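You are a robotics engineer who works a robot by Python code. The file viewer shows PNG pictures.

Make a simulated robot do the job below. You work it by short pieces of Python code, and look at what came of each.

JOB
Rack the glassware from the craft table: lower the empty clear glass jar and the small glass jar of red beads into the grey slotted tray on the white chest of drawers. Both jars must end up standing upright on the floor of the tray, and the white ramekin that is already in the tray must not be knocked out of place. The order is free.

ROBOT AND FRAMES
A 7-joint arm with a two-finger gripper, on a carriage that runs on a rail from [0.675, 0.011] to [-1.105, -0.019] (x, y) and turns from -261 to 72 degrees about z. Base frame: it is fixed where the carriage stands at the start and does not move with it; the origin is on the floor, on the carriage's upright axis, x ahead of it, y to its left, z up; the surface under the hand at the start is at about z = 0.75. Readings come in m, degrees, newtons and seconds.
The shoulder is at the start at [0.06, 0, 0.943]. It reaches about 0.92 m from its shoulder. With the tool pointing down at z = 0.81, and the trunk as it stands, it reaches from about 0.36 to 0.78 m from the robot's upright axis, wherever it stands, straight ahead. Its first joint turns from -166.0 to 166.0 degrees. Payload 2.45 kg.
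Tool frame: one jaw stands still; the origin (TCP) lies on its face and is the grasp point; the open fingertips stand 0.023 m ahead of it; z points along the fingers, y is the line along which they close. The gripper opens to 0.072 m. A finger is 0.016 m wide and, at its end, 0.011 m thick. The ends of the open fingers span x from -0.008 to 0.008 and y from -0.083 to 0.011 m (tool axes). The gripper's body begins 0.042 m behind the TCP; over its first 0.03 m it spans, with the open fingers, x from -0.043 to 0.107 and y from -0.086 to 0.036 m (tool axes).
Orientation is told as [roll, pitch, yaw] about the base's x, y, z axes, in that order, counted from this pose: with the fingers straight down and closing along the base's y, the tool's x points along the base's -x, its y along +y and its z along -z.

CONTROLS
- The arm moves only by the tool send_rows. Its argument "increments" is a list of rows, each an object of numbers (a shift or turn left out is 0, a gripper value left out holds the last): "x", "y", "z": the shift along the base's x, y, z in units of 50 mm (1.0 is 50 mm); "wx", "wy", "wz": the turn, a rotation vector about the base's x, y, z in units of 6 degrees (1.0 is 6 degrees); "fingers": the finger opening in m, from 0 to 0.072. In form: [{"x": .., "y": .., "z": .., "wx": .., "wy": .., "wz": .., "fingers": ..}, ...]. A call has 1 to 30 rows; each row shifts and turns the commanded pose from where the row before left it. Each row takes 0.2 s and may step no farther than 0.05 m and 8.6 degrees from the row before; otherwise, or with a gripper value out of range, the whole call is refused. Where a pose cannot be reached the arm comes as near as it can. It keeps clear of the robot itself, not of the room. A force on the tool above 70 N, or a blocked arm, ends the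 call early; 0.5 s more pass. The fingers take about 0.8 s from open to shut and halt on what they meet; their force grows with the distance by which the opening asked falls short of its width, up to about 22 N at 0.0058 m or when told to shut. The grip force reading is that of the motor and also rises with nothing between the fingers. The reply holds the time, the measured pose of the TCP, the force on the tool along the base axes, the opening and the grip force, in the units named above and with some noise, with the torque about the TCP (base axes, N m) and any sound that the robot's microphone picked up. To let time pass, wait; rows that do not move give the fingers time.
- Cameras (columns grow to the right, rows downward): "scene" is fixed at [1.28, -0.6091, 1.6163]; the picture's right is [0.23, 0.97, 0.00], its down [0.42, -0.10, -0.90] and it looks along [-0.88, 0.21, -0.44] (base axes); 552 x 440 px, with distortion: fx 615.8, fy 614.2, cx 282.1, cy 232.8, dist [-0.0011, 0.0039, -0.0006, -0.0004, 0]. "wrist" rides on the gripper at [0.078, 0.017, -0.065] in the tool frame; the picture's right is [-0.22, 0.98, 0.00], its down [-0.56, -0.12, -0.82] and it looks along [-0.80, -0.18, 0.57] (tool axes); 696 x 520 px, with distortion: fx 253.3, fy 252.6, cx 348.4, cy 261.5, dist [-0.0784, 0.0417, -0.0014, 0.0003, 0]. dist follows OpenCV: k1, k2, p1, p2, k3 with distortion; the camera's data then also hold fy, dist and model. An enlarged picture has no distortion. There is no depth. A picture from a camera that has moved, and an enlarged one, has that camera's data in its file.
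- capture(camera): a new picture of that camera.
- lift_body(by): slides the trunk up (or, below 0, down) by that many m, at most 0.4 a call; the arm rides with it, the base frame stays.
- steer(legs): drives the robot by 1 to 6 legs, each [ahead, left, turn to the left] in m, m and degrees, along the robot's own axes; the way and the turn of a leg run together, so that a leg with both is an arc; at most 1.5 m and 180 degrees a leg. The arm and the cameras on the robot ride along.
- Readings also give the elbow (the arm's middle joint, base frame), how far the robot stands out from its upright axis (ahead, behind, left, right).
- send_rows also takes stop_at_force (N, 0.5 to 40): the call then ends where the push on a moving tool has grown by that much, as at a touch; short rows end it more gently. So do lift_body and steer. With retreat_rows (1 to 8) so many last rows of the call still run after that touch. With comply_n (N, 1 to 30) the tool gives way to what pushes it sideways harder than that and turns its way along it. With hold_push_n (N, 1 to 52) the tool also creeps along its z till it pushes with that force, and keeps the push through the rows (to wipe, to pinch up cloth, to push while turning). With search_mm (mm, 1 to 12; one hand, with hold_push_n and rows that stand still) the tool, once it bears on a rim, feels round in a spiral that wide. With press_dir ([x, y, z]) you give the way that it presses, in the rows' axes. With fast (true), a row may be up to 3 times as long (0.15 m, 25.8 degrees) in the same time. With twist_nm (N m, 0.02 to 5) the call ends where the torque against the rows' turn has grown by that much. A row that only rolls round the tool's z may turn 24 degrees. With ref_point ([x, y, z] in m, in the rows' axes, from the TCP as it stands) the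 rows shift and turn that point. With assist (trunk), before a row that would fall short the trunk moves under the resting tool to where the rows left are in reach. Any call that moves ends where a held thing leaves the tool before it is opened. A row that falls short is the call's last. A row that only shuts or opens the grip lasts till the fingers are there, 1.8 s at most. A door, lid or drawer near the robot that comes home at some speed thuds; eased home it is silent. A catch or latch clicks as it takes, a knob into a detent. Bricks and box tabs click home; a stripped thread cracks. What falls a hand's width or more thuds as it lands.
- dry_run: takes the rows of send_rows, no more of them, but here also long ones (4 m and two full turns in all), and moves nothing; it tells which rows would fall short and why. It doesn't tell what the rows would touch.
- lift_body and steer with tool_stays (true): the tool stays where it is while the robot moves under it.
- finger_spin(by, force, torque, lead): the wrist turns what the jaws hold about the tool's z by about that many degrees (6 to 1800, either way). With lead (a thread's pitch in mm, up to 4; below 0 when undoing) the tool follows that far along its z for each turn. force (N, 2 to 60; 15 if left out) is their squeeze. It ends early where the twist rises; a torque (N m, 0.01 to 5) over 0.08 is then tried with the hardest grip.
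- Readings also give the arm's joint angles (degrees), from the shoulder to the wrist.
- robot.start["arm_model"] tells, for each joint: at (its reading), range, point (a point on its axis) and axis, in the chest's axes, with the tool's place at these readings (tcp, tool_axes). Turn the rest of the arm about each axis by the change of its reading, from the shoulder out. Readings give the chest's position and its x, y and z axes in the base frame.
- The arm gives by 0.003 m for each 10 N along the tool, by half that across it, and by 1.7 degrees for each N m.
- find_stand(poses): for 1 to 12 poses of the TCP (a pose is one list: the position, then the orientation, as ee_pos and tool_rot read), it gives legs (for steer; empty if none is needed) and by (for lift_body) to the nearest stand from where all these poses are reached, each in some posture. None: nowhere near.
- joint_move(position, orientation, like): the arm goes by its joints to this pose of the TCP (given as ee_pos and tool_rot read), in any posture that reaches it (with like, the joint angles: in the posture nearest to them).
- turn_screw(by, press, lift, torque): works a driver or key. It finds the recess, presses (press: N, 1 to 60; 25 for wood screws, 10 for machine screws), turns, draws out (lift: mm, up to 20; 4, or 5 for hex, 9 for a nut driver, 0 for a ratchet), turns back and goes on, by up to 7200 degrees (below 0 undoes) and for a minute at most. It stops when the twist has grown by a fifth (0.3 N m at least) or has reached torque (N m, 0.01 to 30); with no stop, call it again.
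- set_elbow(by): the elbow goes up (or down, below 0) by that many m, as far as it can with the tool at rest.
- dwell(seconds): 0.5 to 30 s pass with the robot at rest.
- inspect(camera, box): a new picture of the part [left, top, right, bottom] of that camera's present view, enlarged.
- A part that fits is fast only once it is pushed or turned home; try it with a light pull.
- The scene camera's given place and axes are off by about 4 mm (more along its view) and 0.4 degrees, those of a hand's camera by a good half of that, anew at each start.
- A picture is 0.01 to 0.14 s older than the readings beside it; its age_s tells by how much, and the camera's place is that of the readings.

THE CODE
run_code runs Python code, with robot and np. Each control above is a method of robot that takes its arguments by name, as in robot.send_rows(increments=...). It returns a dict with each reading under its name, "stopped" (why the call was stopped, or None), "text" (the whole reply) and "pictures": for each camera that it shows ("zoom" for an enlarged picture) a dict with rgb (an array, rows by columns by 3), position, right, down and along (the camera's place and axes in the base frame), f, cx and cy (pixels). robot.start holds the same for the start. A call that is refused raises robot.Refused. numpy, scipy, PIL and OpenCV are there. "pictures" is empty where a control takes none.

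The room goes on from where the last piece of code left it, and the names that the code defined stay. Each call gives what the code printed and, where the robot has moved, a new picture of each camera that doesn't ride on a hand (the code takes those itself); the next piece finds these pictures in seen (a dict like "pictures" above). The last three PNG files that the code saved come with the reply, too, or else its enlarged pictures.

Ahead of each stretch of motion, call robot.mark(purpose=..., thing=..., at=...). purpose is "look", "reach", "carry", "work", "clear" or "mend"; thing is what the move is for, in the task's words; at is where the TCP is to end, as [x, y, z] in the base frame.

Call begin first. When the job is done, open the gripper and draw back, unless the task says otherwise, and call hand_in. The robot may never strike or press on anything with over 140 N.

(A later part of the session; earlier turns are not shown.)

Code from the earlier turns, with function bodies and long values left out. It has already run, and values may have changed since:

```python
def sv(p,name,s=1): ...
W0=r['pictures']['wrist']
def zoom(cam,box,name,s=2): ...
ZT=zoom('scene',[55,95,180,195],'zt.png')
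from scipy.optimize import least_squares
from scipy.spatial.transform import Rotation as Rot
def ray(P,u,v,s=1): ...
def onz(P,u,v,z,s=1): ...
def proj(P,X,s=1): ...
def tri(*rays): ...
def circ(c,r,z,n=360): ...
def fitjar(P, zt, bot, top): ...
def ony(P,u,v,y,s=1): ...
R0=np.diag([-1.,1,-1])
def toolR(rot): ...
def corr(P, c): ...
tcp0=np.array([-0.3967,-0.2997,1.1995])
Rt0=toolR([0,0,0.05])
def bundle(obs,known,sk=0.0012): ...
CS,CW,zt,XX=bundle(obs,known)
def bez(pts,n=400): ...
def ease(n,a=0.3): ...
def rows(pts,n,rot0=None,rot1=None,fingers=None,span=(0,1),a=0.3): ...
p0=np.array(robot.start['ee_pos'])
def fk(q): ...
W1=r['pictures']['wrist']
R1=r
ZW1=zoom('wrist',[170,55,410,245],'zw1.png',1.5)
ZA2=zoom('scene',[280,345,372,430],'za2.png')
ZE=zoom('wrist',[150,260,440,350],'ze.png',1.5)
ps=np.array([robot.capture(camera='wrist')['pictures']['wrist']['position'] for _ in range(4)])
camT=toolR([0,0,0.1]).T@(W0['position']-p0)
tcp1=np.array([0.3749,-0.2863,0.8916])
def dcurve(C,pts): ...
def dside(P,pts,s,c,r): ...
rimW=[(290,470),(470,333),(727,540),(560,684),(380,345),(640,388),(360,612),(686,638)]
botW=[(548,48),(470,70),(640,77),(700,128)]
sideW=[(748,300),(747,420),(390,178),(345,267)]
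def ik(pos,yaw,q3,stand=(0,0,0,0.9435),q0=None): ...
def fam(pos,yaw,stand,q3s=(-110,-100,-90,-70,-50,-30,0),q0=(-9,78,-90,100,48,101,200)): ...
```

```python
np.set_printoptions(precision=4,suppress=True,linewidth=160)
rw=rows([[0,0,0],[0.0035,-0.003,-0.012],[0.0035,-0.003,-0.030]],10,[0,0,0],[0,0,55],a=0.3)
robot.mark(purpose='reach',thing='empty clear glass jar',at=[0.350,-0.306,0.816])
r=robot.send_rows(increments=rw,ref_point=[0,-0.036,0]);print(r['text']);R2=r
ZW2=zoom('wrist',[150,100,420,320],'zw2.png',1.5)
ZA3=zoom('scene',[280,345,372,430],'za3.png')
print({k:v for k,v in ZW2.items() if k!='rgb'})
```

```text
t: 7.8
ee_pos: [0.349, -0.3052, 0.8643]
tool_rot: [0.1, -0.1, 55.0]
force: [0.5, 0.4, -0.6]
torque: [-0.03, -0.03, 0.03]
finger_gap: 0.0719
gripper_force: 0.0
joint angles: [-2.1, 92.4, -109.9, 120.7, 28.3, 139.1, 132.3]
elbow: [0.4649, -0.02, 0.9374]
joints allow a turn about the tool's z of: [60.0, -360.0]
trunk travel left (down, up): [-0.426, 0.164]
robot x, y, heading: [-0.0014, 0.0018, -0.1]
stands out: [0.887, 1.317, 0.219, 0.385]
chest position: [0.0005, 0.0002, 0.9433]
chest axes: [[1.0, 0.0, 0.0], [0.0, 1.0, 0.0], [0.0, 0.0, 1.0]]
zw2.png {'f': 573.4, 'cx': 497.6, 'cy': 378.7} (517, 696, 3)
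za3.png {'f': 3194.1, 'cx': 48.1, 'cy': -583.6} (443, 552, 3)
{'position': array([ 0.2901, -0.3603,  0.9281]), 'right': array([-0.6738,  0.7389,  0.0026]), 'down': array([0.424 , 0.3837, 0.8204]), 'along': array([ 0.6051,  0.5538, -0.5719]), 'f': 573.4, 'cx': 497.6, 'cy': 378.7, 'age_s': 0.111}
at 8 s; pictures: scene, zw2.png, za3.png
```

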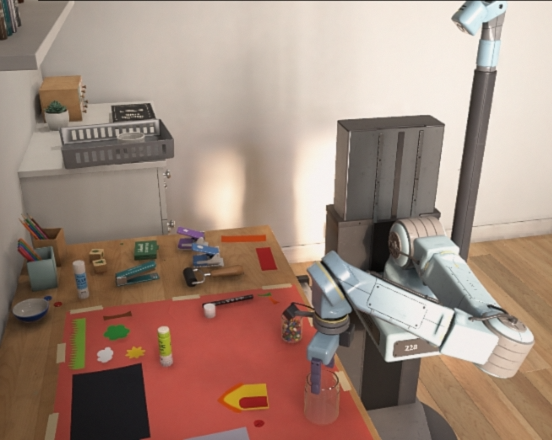

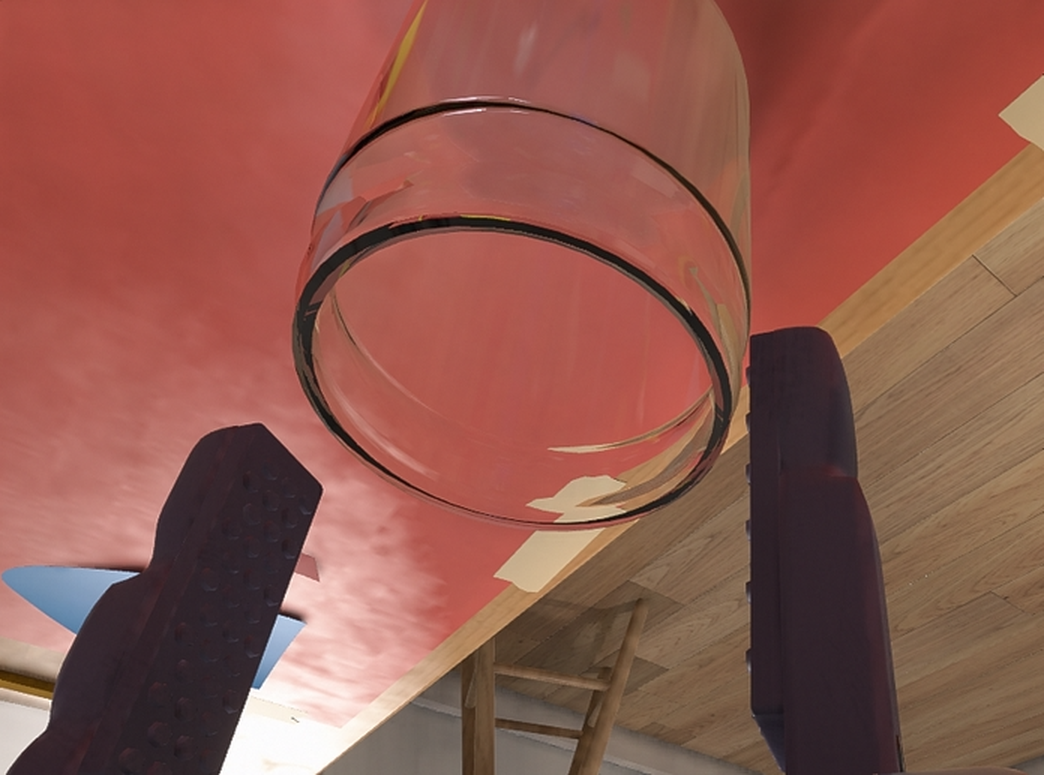

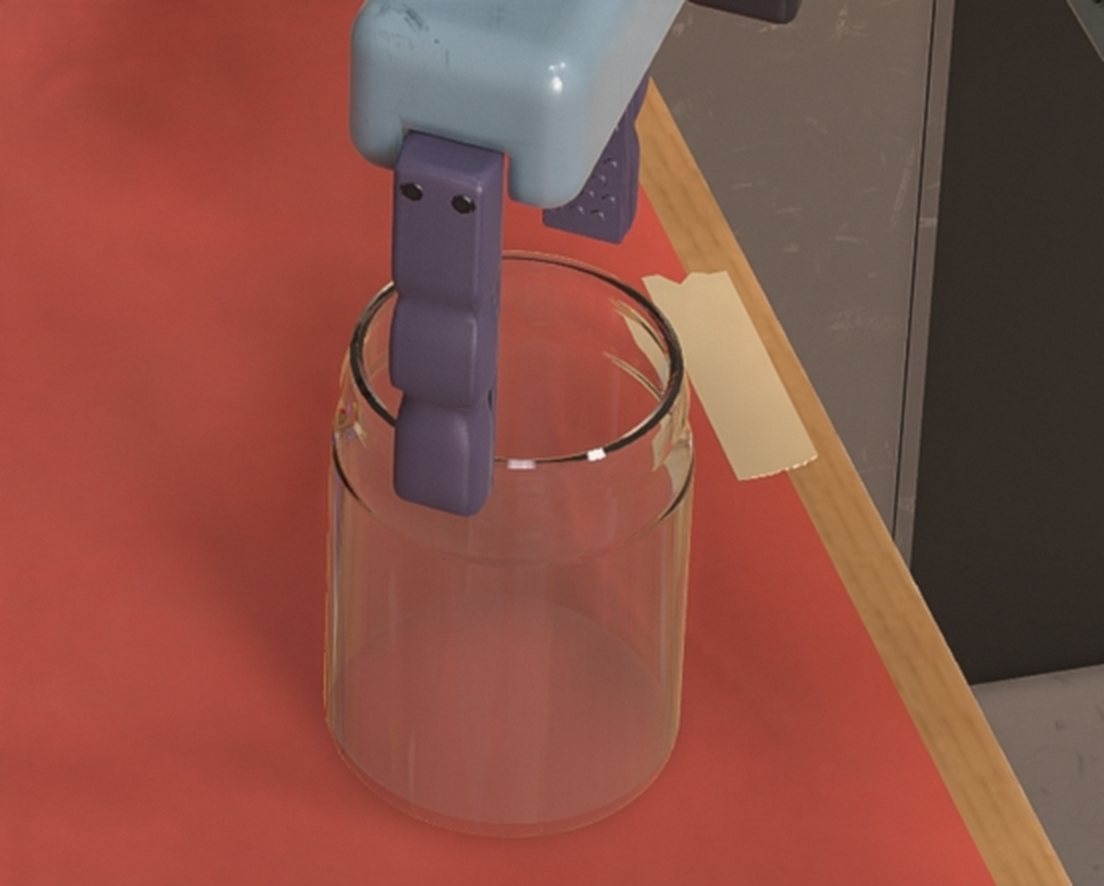

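```python
MC=Rt0.T@np.c_[W0['right'],W0['down'],W0['along']]; PC=Rt0.T@(W0['position']-tcp0)
def toolpose(P):
    R=np.c_[P['right'],P['down'],P['along']]@MC.T; return P['position']-R@PC,R
rim2=[(292,335),(480,214),(733,400),(560,530),(360,232),(640,268),(350,455),(690,492)]
side2=[(750,150),(751,260),(400,36),(360,113)]
t2,Rr2=toolpose(ZW2);print(t2)
for name,cw in (('raw',np.zeros(6)),('corr',CW)):
    Q=corr(ZW2,cw)
    def f(p):
        x,y,rb,rt,h=p
        return np.r_[dcurve(proj(Q,circ((x,y),rt,.75+h,1440),1.5),rim2),dside(Q,side2,1.5,(x,y),rb)*6000,(rt-.0311)*1e4]
    s=least_squares(f,[0.3767,-0.3243,0.0341,0.0311,0.0855],diff_step=1e-4);print(name,s.x,s.fun.round(1))
    print(' jar in tool',Rr2.T@(np.r_[s.x[:2],.75+s.x[4]]-t2))
    for uv in [(262,422),(323,488),(751,336)]:
        print('  tip',Rr2.T@(onz(Q,*uv,t2[2]-.023,1.5)-t2))
```

```text
[ 0.3488 -0.3054  0.8641]
raw [ 0.379  -0.3239  0.034   0.0311  0.0856] [-0.7 -1.3  1.1 -2.3  3.1 -2.5  0.9  0.3  0.6  0.7 -1.5  0.2 -0. ]
 jar in tool [-0.0022 -0.0354  0.0284]
  tip [ 0.0075 -0.0696  0.0228]
  tip [-0.0072 -0.07    0.0229]
  tip [0.0073 0.0013 0.023 ]
corr [ 0.3776 -0.3256  0.0339  0.0311  0.088 ] [-0.5 -1.1  0.3 -2.1  3.7 -3.   0.9  0.2  1.4  0.9 -2.3 -0.1 -0. ]
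 jar in tool [ 0.0001 -0.0353  0.026 ]
  tip [ 0.0079 -0.0718  0.0228]
  tip [-0.0072 -0.0722  0.0228]
  tip [0.0076 0.0009 0.023 ]
at 8 s; pictures: none, as the robot has not moved
```

```python
def line(d,n,a=0.3,**k): return rows([[0,0,0],d],n,a=a,**k)
robot.mark(purpose='reach',thing='empty clear glass jar',at=[0.350,-0.306,0.816])
r=robot.send_rows(increments=line([0.0002,0.0003,-0.048],10,a=0.1),stop_at_force=6);print(r['text'])
if r['stopped'] is None:
    r=robot.send_rows(increments=[{'x':0.0008/.05,'y':-0.0006/.05,'fingers':0.060},{},{},{}]);print(r['text'])
ZW3=zoom('wrist',[120,130,440,380],'zw3.png',1.5)
ZA3=zoom('scene',[280,345,372,430],'za3.png')
```

```text
t: 10.2
ee_pos: [0.3509, -0.3047, 0.8142]
tool_rot: [0.2, -0.2, 54.8]
force: [0.5, 0.4, 0.2]
torque: [-0.03, -0.04, 0.01]
finger_gap: 0.0719
gripper_force: 0.0
joint angles: [-2.8, 97.8, -105.9, 122.3, 35.8, 137.7, 134.2]
elbow: [0.4674, -0.0169, 0.8979]
joints allow a turn about the tool's z of: [60.0, -360.0]
trunk travel left (down, up): [-0.426, 0.164]
robot x, y, heading: [-0.0014, 0.0018, -0.1]
stands out: [0.887, 1.317, 0.218, 0.385]
chest position: [0.0013, 0.0007, 0.9419]
chest axes: [[1.0, 0.0, 0.0], [0.0, 1.0, 0.0], [0.0, 0.0, 1.0]]
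t: 11.6
ee_pos: [0.3518, -0.3052, 0.8149]
tool_rot: [0.3, -0.2, 54.8]
force: [0.7, 0.3, -0.1]
mean force: [-0.06, -0.57, 0.1]
torque: [-0.02, -0.01, -0.03]
finger_gap: 0.0669
gripper_force: 22.1
joint angles: [-2.8, 97.8, -105.9, 122.1, 35.8, 137.8, 134.3]
elbow: [0.4674, -0.0169, 0.8979]
joints allow a turn about the tool's z of: [60.0, -360.0]
trunk travel left (down, up): [-0.426, 0.164]
robot x, y, heading: [-0.0014, 0.0018, -0.1]
stands out: [0.887, 1.317, 0.218, 0.385]
chest position: [0.0013, 0.0007, 0.9419]
chest axes: [[1.0, 0.0, 0.0], [0.0, 1.0, 0.0], [0.0, 0.0, 1.0]]
zw3.png {'f': 504.0, 'cx': 490.7, 'cy': 270.6} (517, 696, 3)
za3.png {'f': 3194.1, 'cx': 48.1, 'cy': -583.6} (443, 552, 3)
at 12 s; pictures: scene, zw3.png, za3.png
```

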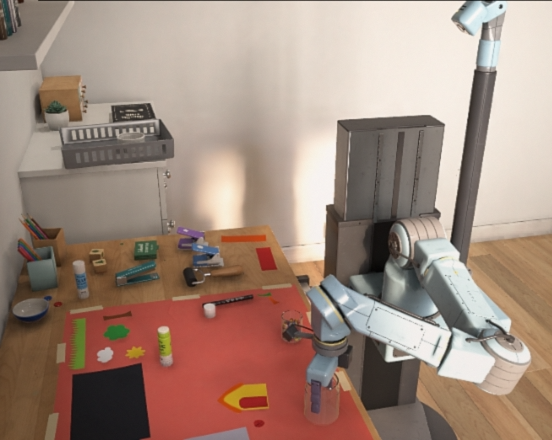

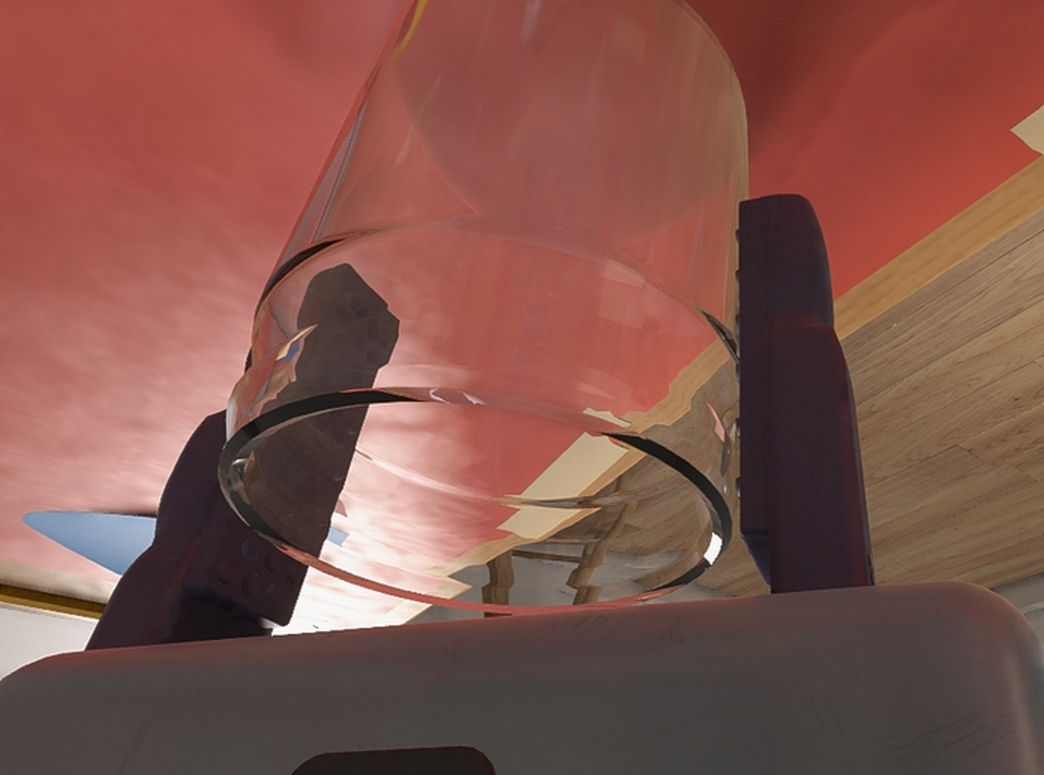

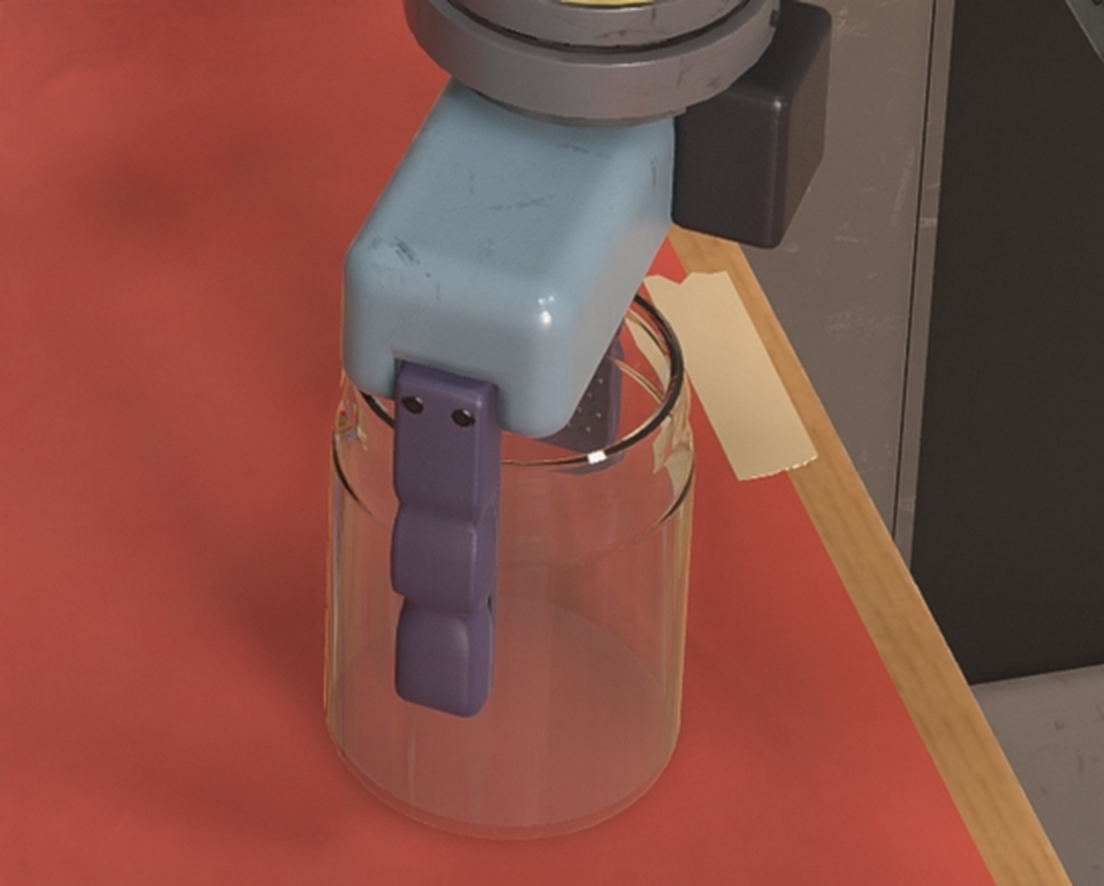

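```python
robot.mark(purpose='carry',thing='empty clear glass jar',at=[-0.73,-0.59,1.035])
r=robot.lift_body(by=0.14);print(r['text'])
if r['stopped'] is None and r['finger_gap']>0.064:
    r=robot.steer(legs=[[-0.74,-0.0125,0]]);print(r['text']);R3=r
W3=robot.capture(camera='wrist')['pictures']['wrist'];sv(W3,'wrist.png',1.5)
```

```text
t: 13.8
ee_pos: [0.3515, -0.305, 0.9547]
tool_rot: [0.3, -0.1, 54.8]
force: [-0.1, -0.4, -1.1]
torque: [0.03, 0.04, 0.0]
finger_gap: 0.0669
gripper_force: 21.8
joint angles: [-2.8, 97.8, -106.0, 122.0, 35.6, 137.9, 134.3]
elbow: [0.4656, -0.0158, 1.0382]
trunk travel left (down, up): [-0.566, 0.024]
robot x, y, heading: [-0.0014, 0.0018, -0.1]
stands out: [0.887, 1.317, 0.219, 0.386]
chest position: [-0.0008, -0.0003, 1.0811]
chest axes: [[1.0, 0.0, 0.0001], [0.0, 1.0, 0.0], [-0.0001, 0.0, 1.0]]
t: 18.2
ee_pos: [-0.4206, -0.3208, 0.953]
tool_rot: [0.3, -0.1, 54.7]
force: [0.6, 0.3, -1.7]
torque: [0.07, 0.05, 0.02]
finger_gap: 0.0669
gripper_force: 21.9
joint angles: [-2.8, 97.8, -106.0, 122.0, 35.6, 137.8, 134.3]
elbow: [-0.3073, -0.0297, 1.038]
trunk travel left (down, up): [-0.564, 0.026]
robot x, y, heading: [-0.7687, -0.0111, -0.1]
stands out: [1.658, 0.546, 0.218, 0.386]
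chest position: [-0.7705, -0.0133, 1.0824]
chest axes: [[1.0, -0.003, -0.0003], [0.003, 1.0, 0.0005], [0.0003, -0.0005, 1.0]]
at 18 s; pictures: scene, wrist.png
```

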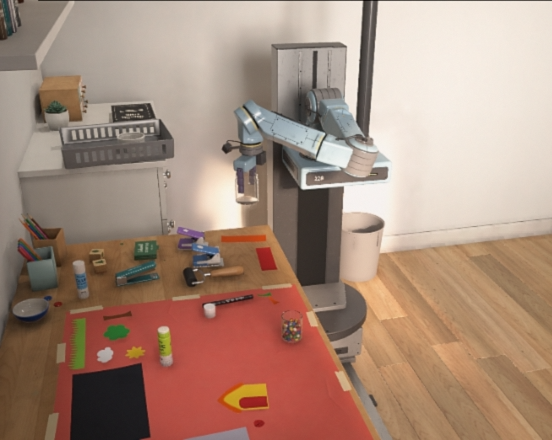

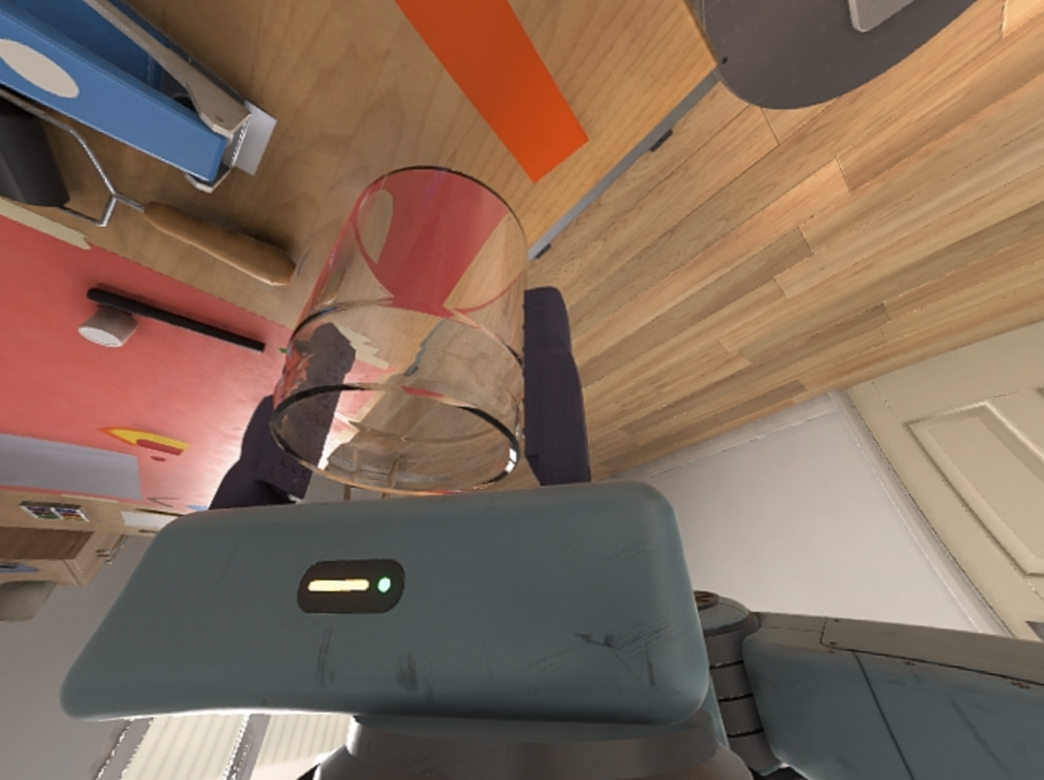

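```python
pts=[R3['ee_pos'],[-0.43,-0.34,1.14],[-0.54,-0.53,1.19],[-0.70,-0.615,1.16]]
print(bez(pts,11))
rw=rows(pts,19,R3['tool_rot'],[0,0,142])
d=robot.dry_run(increments=rw+[{'x':-2.2,'y':-.5,'z':-.4},{'z':-2.4}]);print(d['text'])
if 'every row' in d['text']:
    robot.mark(purpose='carry',thing='empty clear glass jar',at=[-0.80,-0.635,1.035])
    r=robot.send_rows(increments=rw);print(r['text']);R4=r
    W4=robot.capture(camera='wrist')['pictures']['wrist'];sv(W4,'wrist.png',1.5)
    ZT4=zoom('scene',[50,50,200,180],'zt4.png')
```

```text
[[-0.4206 -0.3208  0.953 ]
 [-0.4264 -0.3314  1.005 ]
 [-0.4379 -0.3506  1.0492]
 [-0.4549 -0.3767  1.0858]
 [-0.4769 -0.4082  1.1153]
 [-0.5038 -0.4432  1.1379]
 [-0.5352 -0.4803  1.154 ]
 [-0.5709 -0.5176  1.1639]
 [-0.6104 -0.5536  1.1679]
 [-0.6536 -0.5866  1.1665]
 [-0.7    -0.615   1.16  ]]
every row is in reach
t: 22.2
ee_pos: [-0.6998, -0.6166, 1.1615]
tool_rot: [0.3, -0.1, 142.0]
force: [0.2, -0.7, -1.5]
torque: [-0.04, 0.05, 0.0]
finger_gap: 0.0669
gripper_force: 21.3
joint angles: [58.1, 54.6, -74.2, 65.6, 14.9, 112.2, 61.8]
elbow: [-0.566, -0.3203, 1.31]
joints allow a turn about the tool's z of: [150.0, -280.0]
trunk travel left (down, up): [-0.564, 0.026]
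robot x, y, heading: [-0.769, -0.0111, -0.1]
stands out: [1.659, 0.546, 0.218, 0.692]
chest position: [-0.771, -0.0119, 1.0798]
chest axes: [[1.0, -0.003, 0.0], [0.003, 1.0, 0.0002], [0.0, -0.0002, 1.0]]
zt4.png {'f': 2092.9, 'cx': 809.4, 'cy': 622.4} (443, 552, 3)
at 22 s; pictures: scene, wrist.png, zt4.png
```

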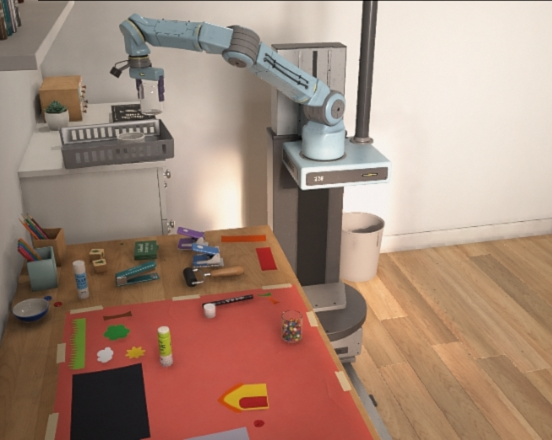

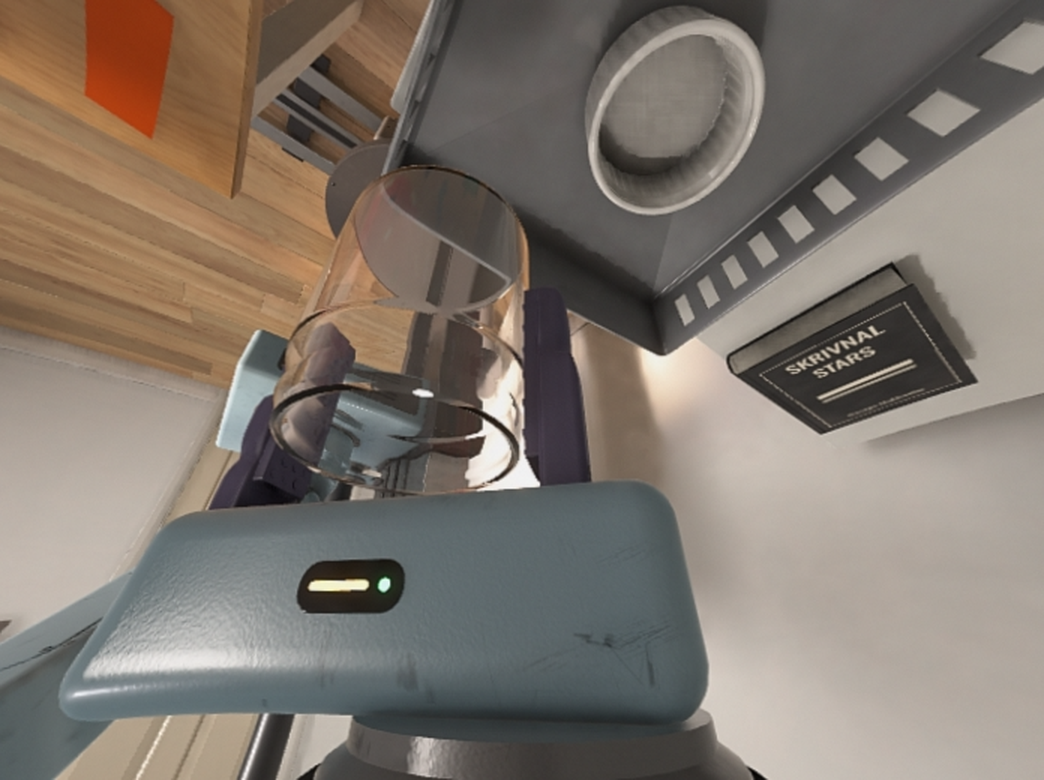

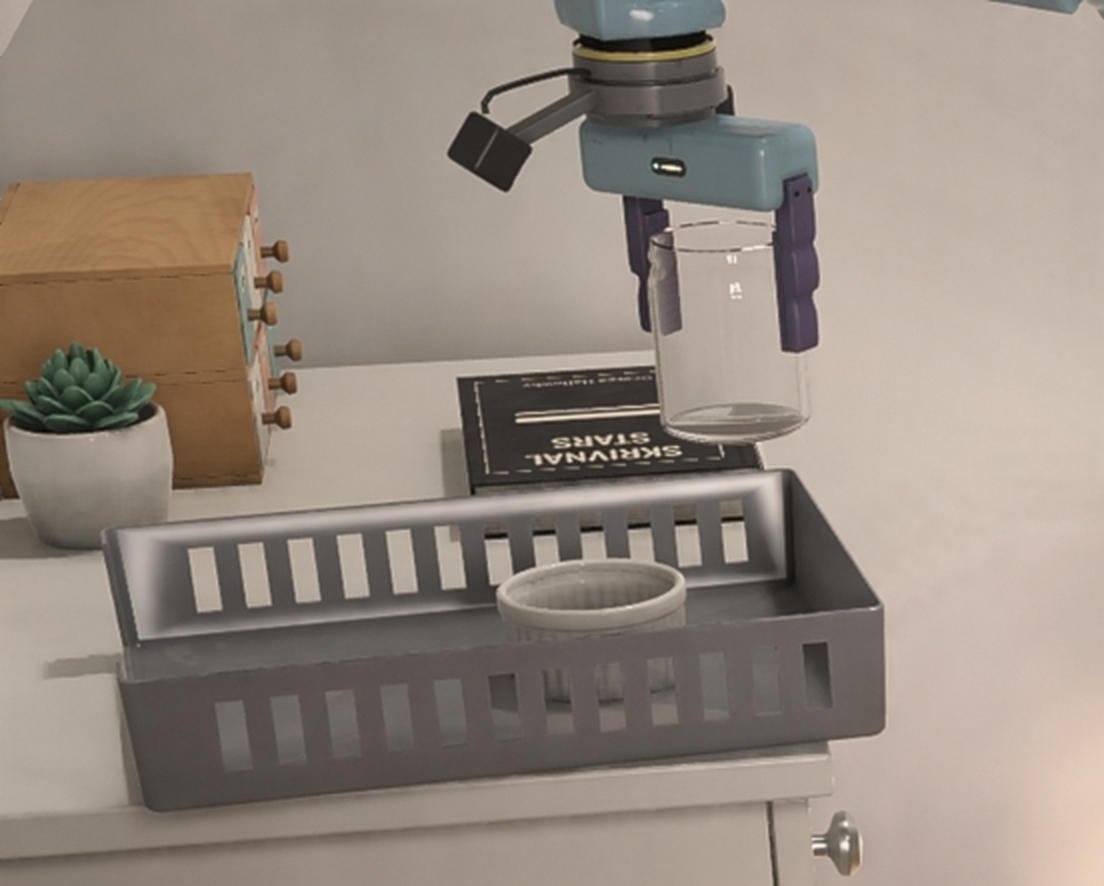

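```python
ZW4=zoom('wrist',[240,0,570,247],'zw4.png',1.5)
ZW5=zoom('wrist',[410,100,670,300],'zw5.png',1.5)
ZT5=zoom('scene',[90,98,182,172],'zt5.png')
```

```text
zw4.png {'f': 512.6, 'cx': 228.3, 'cy': 546.7} (517, 696, 3)
zw5.png {'f': 631.5, 'cx': -135.8, 'cy': 417.1} (517, 696, 3)
zt5.png {'f': 3677.9, 'cx': 1148.0, 'cy': 806.5} (443, 552, 3)
at 22 s; pictures: zw4.png, zw5.png, zt5.png
```

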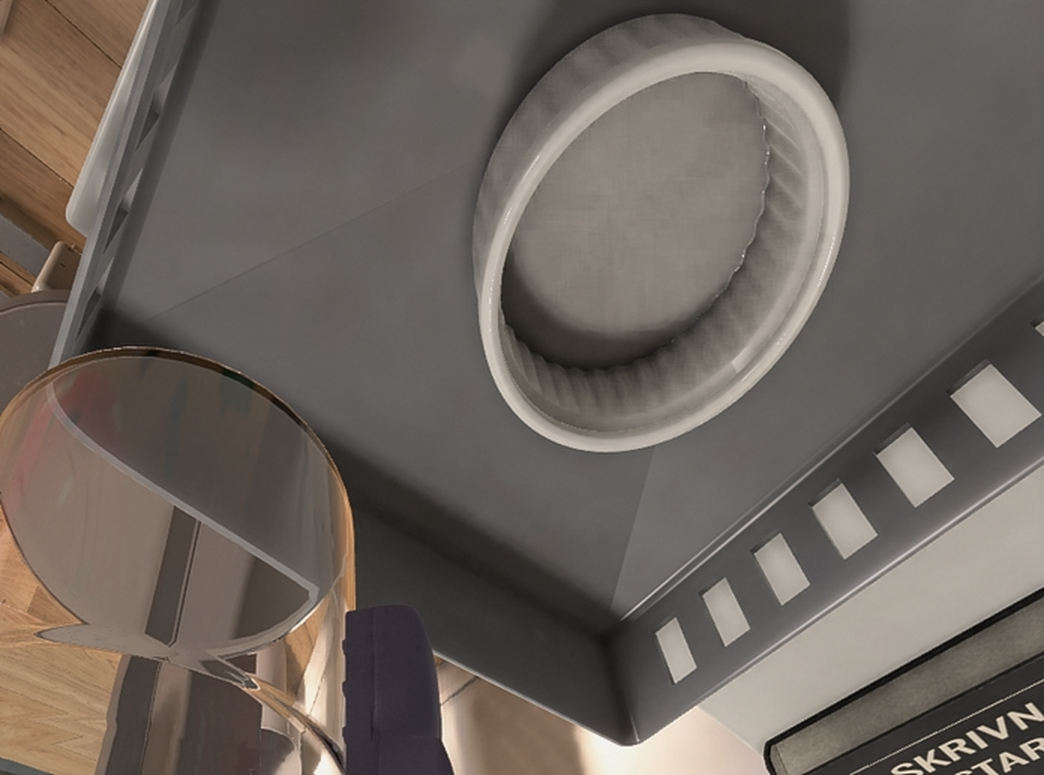

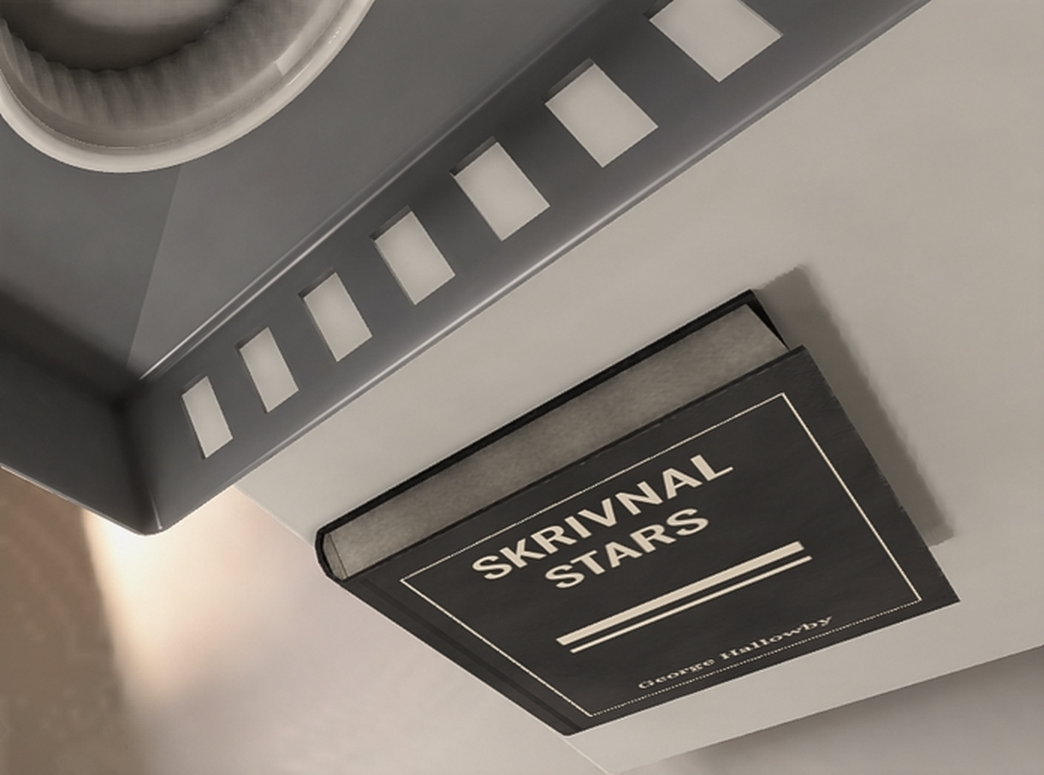

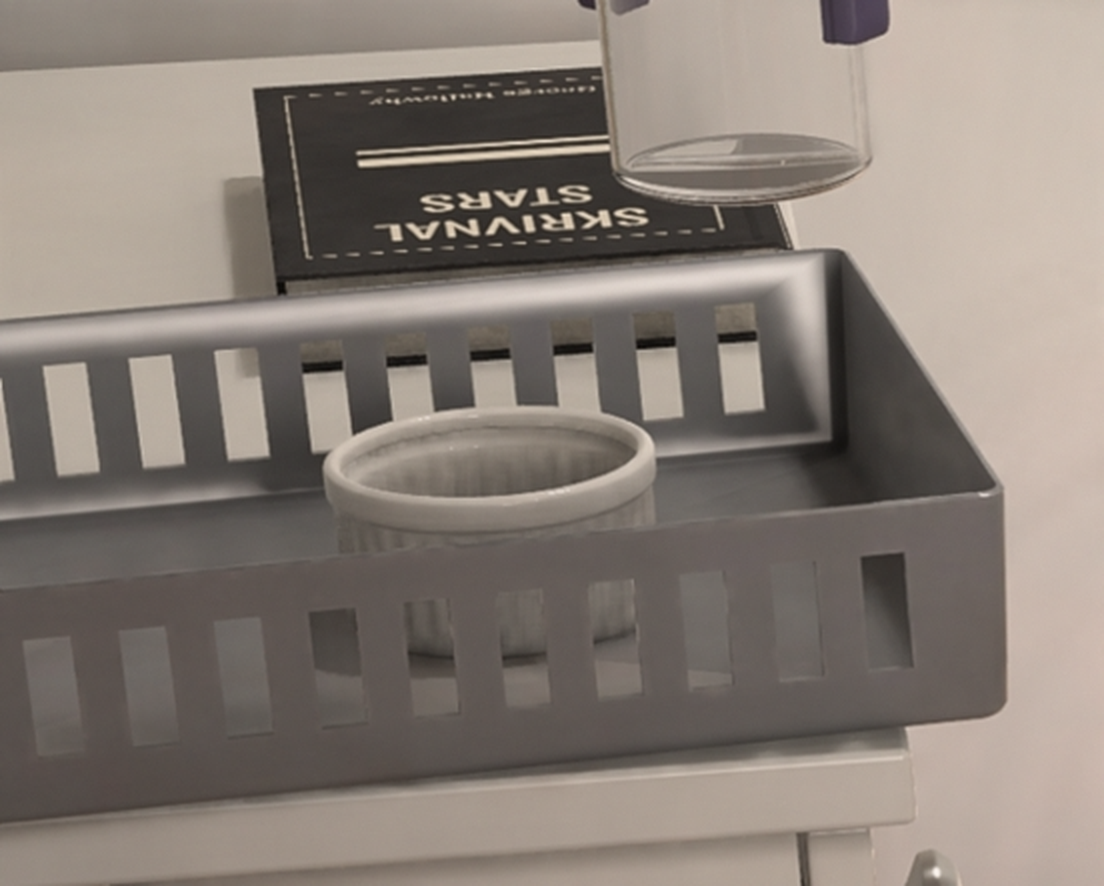

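```python
t4,Rr4=toolpose(ZW4);print(t4)
A5,A4,AT=corr(ZT5,CS),corr(ZT4,CS),corr(ZT,CS);B4,B5=corr(ZW4,CW),corr(ZW5,CW)
# held jar's bottom in the wrist picture
def f(p): return dcurve(proj(B4,circ(p[:2],.0338,p[2],1440),1.5),[(140,346),(50,370),(250,379),(320,441),(350,510),(3,412)])
s=least_squares(f,[-.68,-.59,1.097],diff_step=1e-4);jb=s.x;print('jar bottom',jb,s.fun,Rr4.T@(jb-t4))
c=proj(A5,circ(jb[:2],.0338,t4[2]-.0647),2);print('scene pred',c[:,0].min(),c[:,0].max(),c[:,1].max(),'obs 611 873 206')
for n,a,b in [('top corner',(A5,840,250,2),(B4,628,745,1.5)),('floor corner',(A5,845,452,2),(B4,606,632,1.5)),
  ('slot1 top R',(A5,754,303,2),(B5,204,459,1.5)),('slot1 top L',(A5,713,306,2),(B5,233,438,1.5)),
  ('slot6 top L',(A5,299,343,2),(B5,783,35,1.5)),('slot6 top R',(A5,342,340,2),(B5,721,82,1.5)),
  ('book far',(A5,253,88,2),(B5,960,601,1.5)),('book near',(A5,276,277,2),(B5,804,346,1.5)),('book bar',(A5,358,167,2),(B5,797,541,1.5)),('book bottom',(A5,302,374,2),(B5,751,289,1.5))]:
    print(n,tri(ray(*a),ray(*b)))
```

```text
[-0.7018 -0.6159  1.1612]
jar bottom [-0.6807 -0.5897  1.0997] [ 1.1302 -1.2562 -0.4868  0.1251 -0.0452  0.5694] [ 0.0007 -0.0339  0.0614]
scene pred 613.6370850456124 873.8108634001446 209.55053646451574 obs 611 873 206
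top corner (array([-0.9034, -0.5618,  1.0141]), [0.0004, 0.0004])
floor corner (array([-0.8993, -0.567 ,  0.9529]), [0.0022, 0.0022])
slot1 top R (array([-0.9015, -0.5883,  1.0001]), [0.0005, 0.0005])
slot1 top L (array([-0.8994, -0.6001,  1.0006]), [0.0003, 0.0003])
slot6 top L (array([-0.8685, -0.7287,  1.0089]), [0.0115, 0.0115])
slot6 top R (array([-0.8723, -0.7176,  1.0075]), [0.0121, 0.0121])
book far (array([-1.2562, -0.7434,  0.9846]), [0.001, 0.001])
book near (array([-1.0247, -0.7307,  0.9825]), [0.0006, 0.0006])
book bar (array([-1.1495, -0.7076,  0.9832]), [0.0006, 0.0006])
book bottom (array([-1.0262, -0.7288,  0.9515]), [0.0029, 0.0029])
at 22 s; pictures: none, as the robot has not moved
```

```python
print(tri(ray(A5,214,351,2),ray(B5,783,35,1.5)))
zr=1.0145
print('rim scene',[onz(AT,*uv,zr,2)[:2] for uv in [(55,485),(1048,388),(930,210),(38,288)]])
print('rim wrist near',[onz(B4,*uv,zr,1.5)[:2] for uv in [(160,0),(181,0),(52,355),(62,358)]])
print('rim wrist front',[onz(B4,*uv,zr,1.5)[:2] for uv in [(436,657),(615,744)]])
print('rim wrist far',[onz(B4,*uv,zr,1.5)[:2] for uv in [(645,741),(1040,468)]],onz(B5,930,0,zr,1.5))
zf=0.952
print('floor wrist',[onz(B4,*uv,zf,1.5)[:2] for uv in [(215,0),(100,320),(606,632),(1040,280)]])
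ramW=[(479,300),(610,452),(849,180),(720,40),(790,58),(520,415),(740,400),(815,300),(600,83),(520,180)]
def f(p):
    x,y,r,z=p;b=proj(A5,circ((x,y),r,z),2);b2=proj(A5,circ((x,y),r-.0025,z+.003),2)
    return np.r_[dcurve(proj(B4,circ((x,y),r,z,1440),1.5),ramW),b[:,0].min()-323,b[:,0].max()-657,b2[:,1].min()-405]
s=least_squares(f,[-.77,-.665,.045,.995],diff_step=1e-4);ram=s.x;print('ramekin',ram,s.fun.round(1))
```

```text
(array([-0.8809, -0.7427,  1.0008]), [0.0002, 0.0002])
rim scene [array([-0.6138, -0.8699]), array([-0.6565, -0.5298]), array([-0.9059, -0.5608]), array([-0.8629, -0.8989])]
rim wrist near [array([-0.6418, -0.6333]), array([-0.6449, -0.6358]), array([-0.6509, -0.5587]), array([-0.6532, -0.5596])]
rim wrist front [array([-0.8029, -0.5467]), array([-0.8977, -0.5594])]
rim wrist far [array([-0.906 , -0.5686]), array([-0.8882, -0.7118])] [-0.8817 -0.7596  1.0145]
floor wrist [array([-0.6506, -0.6286]), array([-0.6596, -0.5435]), array([-0.8989, -0.569 ]), array([-0.8829, -0.7402])]
ramekin [-0.7662 -0.6654  0.0454  0.9974] [-0.3  1.3 -0.7  0.8  0.3 -3.2  3.3 -2.3  2.7 -2.8 -2.  -2.   0.8]
at 22 s; pictures: none, as the robot has not moved
```

```python
def rows2(segs,n,rot0=None,rot1=None,fingers=None,span=(0,1),a=0.3,b=None):
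    c=np.vstack([bez(p) for p in segs]);L=np.r_[0,np.cumsum(np.linalg.norm(np.diff(c,axis=0),axis=1))]
    t=(np.arange(n)+.5)/n; v=np.sin(np.minimum(1,np.minimum(t/a,(1-t)/(b or a)))*np.pi/2); s=np.r_[0,np.cumsum(v)/v.sum()]
    P=np.array([np.interp(s*L[-1],L,c[:,i]) for i in range(3)]).T
    rv=np.zeros(3) if rot1 is None else np.degrees(Rot.from_matrix(toolR(rot1)@toolR(rot0).T).as_rotvec())
    q=np.clip((s-span[0])/(span[1]-span[0]),0,1);out=[]
    for i in range(n):
        r=dict(zip(('x','y','z','wx','wy','wz'),map(float,np.r_[(P[i+1]-P[i])/.05,rv*(q[i+1]-q[i])/6])))
        if fingers is not None:r['fingers']=fingers
        out.append(r)
    return out,P
dx,dy=-0.845-jb[0],-0.6075-jb[1]
dz=(zf+0.0647+0.010)-t4[2]
rw,P=rows2([[[0,0,0],[dx*.7,dy*.7,0],[dx,dy,-0.005],[dx,dy,-0.055]],[[dx,dy,-0.055],[dx,dy,dz]]],16,a=.25,b=.7)
print(P+t4)
d=robot.dry_run(increments=rw+[{'z':-.4}]);print(d['text'])
if 'every row' in d['text']:
    robot.mark(purpose='carry',thing='empty clear glass jar',at=(t4+[dx,dy,dz-.01]).tolist())
    r=robot.send_rows(increments=rw);print(r['text']);R5=r
    W5=robot.capture(camera='wrist')['pictures']['wrist'];sv(W5,'wrist.png',1.5)
    ZT6=zoom('scene',[90,98,182,172],'zt6.png')
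```

```text
[[-0.7018 -0.6159  1.1612]
 [-0.7068 -0.6164  1.1612]
 [-0.7211 -0.618   1.1612]
 [-0.7426 -0.6203  1.1609]
 [-0.7679 -0.623   1.1601]
 [-0.7936 -0.6258  1.1583]
 [-0.819  -0.6286  1.1545]
 [-0.8428 -0.6311  1.1465]
 [-0.8604 -0.633   1.1306]
 [-0.866  -0.6336  1.109 ]
 [-0.8661 -0.6336  1.0885]
 [-0.8661 -0.6336  1.0704]
 [-0.8661 -0.6336  1.0551]
 [-0.8661 -0.6336  1.0429]
 [-0.8661 -0.6336  1.0339]
 [-0.8661 -0.6336  1.0285]
 [-0.8661 -0.6336  1.0267]]
every row is in reach
t: 25.7
ee_pos: [-0.8649, -0.6317, 1.0273]
tool_rot: [0.3, -0.1, 142.1]
force: [0.2, -0.6, -1.6]
torque: [-0.04, 0.04, -0.02]
finger_gap: 0.0669
gripper_force: 21.7
joint angles: [75.1, 65.5, -69.0, 68.2, 29.5, 97.4, 51.8]
elbow: [-0.6505, -0.3846, 1.2366]
joints allow a turn about the tool's z of: [160.0, -280.0]
trunk travel left (down, up): [-0.564, 0.026]
robot x, y, heading: [-0.769, -0.0111, -0.1]
stands out: [1.659, 0.546, 0.218, 0.709]
chest position: [-0.7723, -0.014, 1.0803]
chest axes: [[1.0, -0.003, 0.0], [0.003, 1.0, 0.0001], [0.0, -0.0001, 1.0]]
zt6.png {'f': 3677.9, 'cx': 1148.0, 'cy': 806.5} (443, 552, 3)
at 26 s; pictures: scene, wrist.png, zt6.png
```

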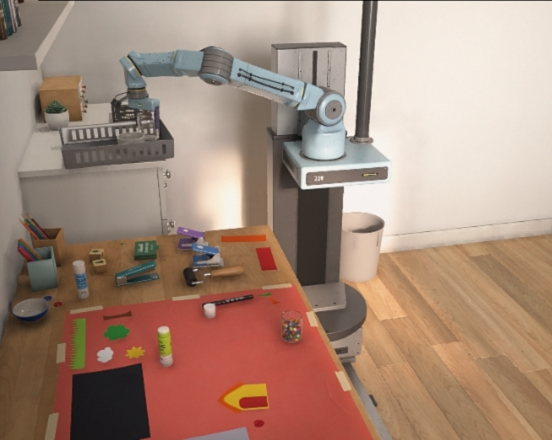

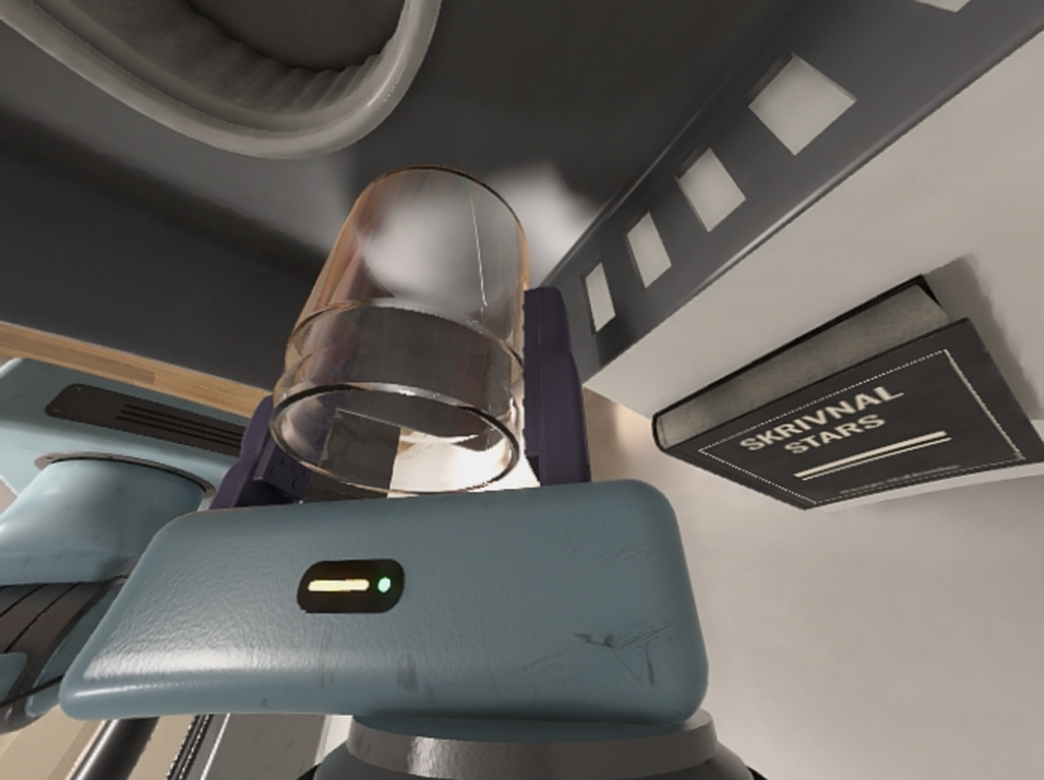

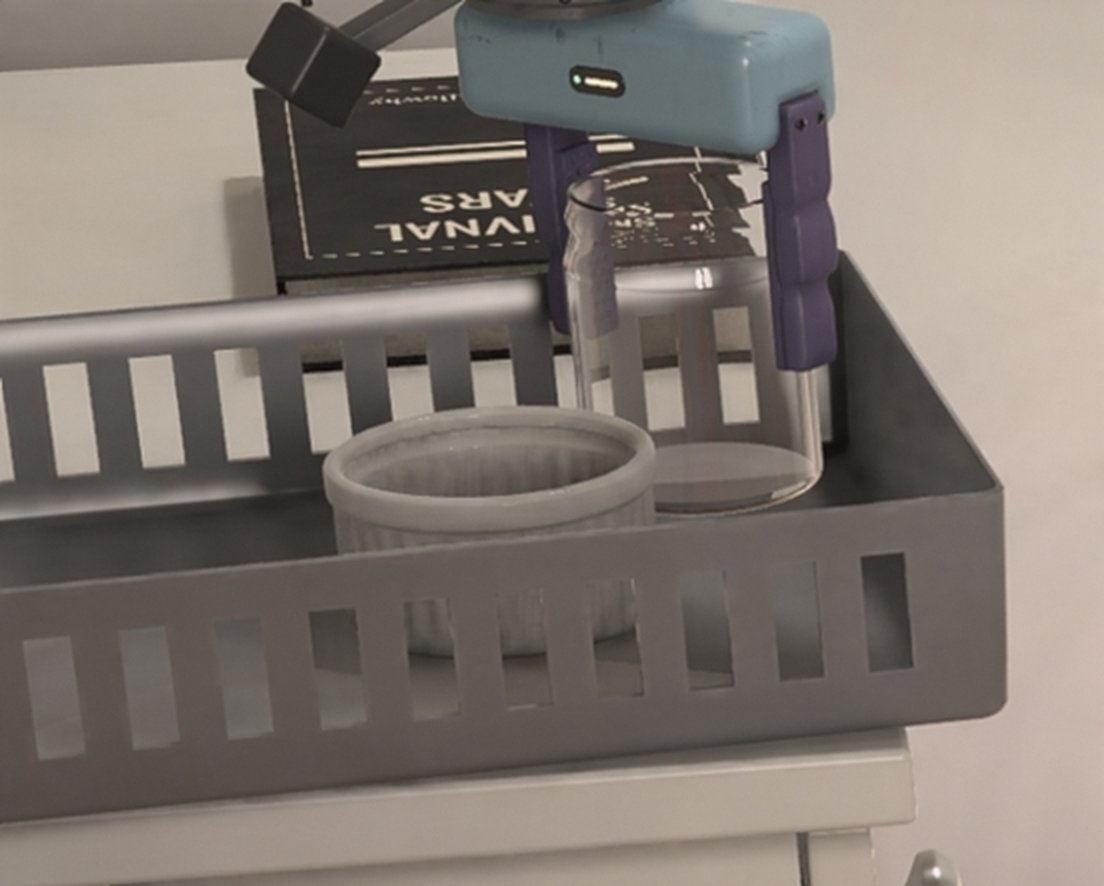

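```python
r=robot.send_rows(increments=[{'z':-0.06}]*2+[{'z':-0.03}]*10,stop_at_force=3);print(r['text']);R6=r
ZT6=zoom('scene',[90,98,182,172],'zt6.png')
```

```text
t: 27.4
ee_pos: [-0.8635, -0.6313, 1.0183]
tool_rot: [0.2, -0.1, 142.1]
force: [-0.4, 0.3, 0.5]
torque: [0.04, 0.02, -0.05]
finger_gap: 0.0669
gripper_force: 21.6
joint angles: [75.0, 66.1, -68.7, 68.8, 30.3, 96.5, 51.9]
elbow: [-0.6499, -0.3847, 1.2349]
joints allow a turn about the tool's z of: [160.0, -280.0]
trunk travel left (down, up): [-0.565, 0.025]
robot x, y, heading: [-0.769, -0.0111, -0.1]
stands out: [1.659, 0.546, 0.218, 0.709]
chest position: [-0.7722, -0.0139, 1.0803]
chest axes: [[1.0, -0.003, 0.0], [0.003, 1.0, 0.0], [0.0, 0.0, 1.0]]
stopped in row 6: the force on the tool changed by as much as was asked; the commanded pose now lies on the row's line, as far along as the tool got
zt6.png {'f': 3677.9, 'cx': 1148.0, 'cy': 806.5} (443, 552, 3)
at 27 s; pictures: scene, zt6.png
```

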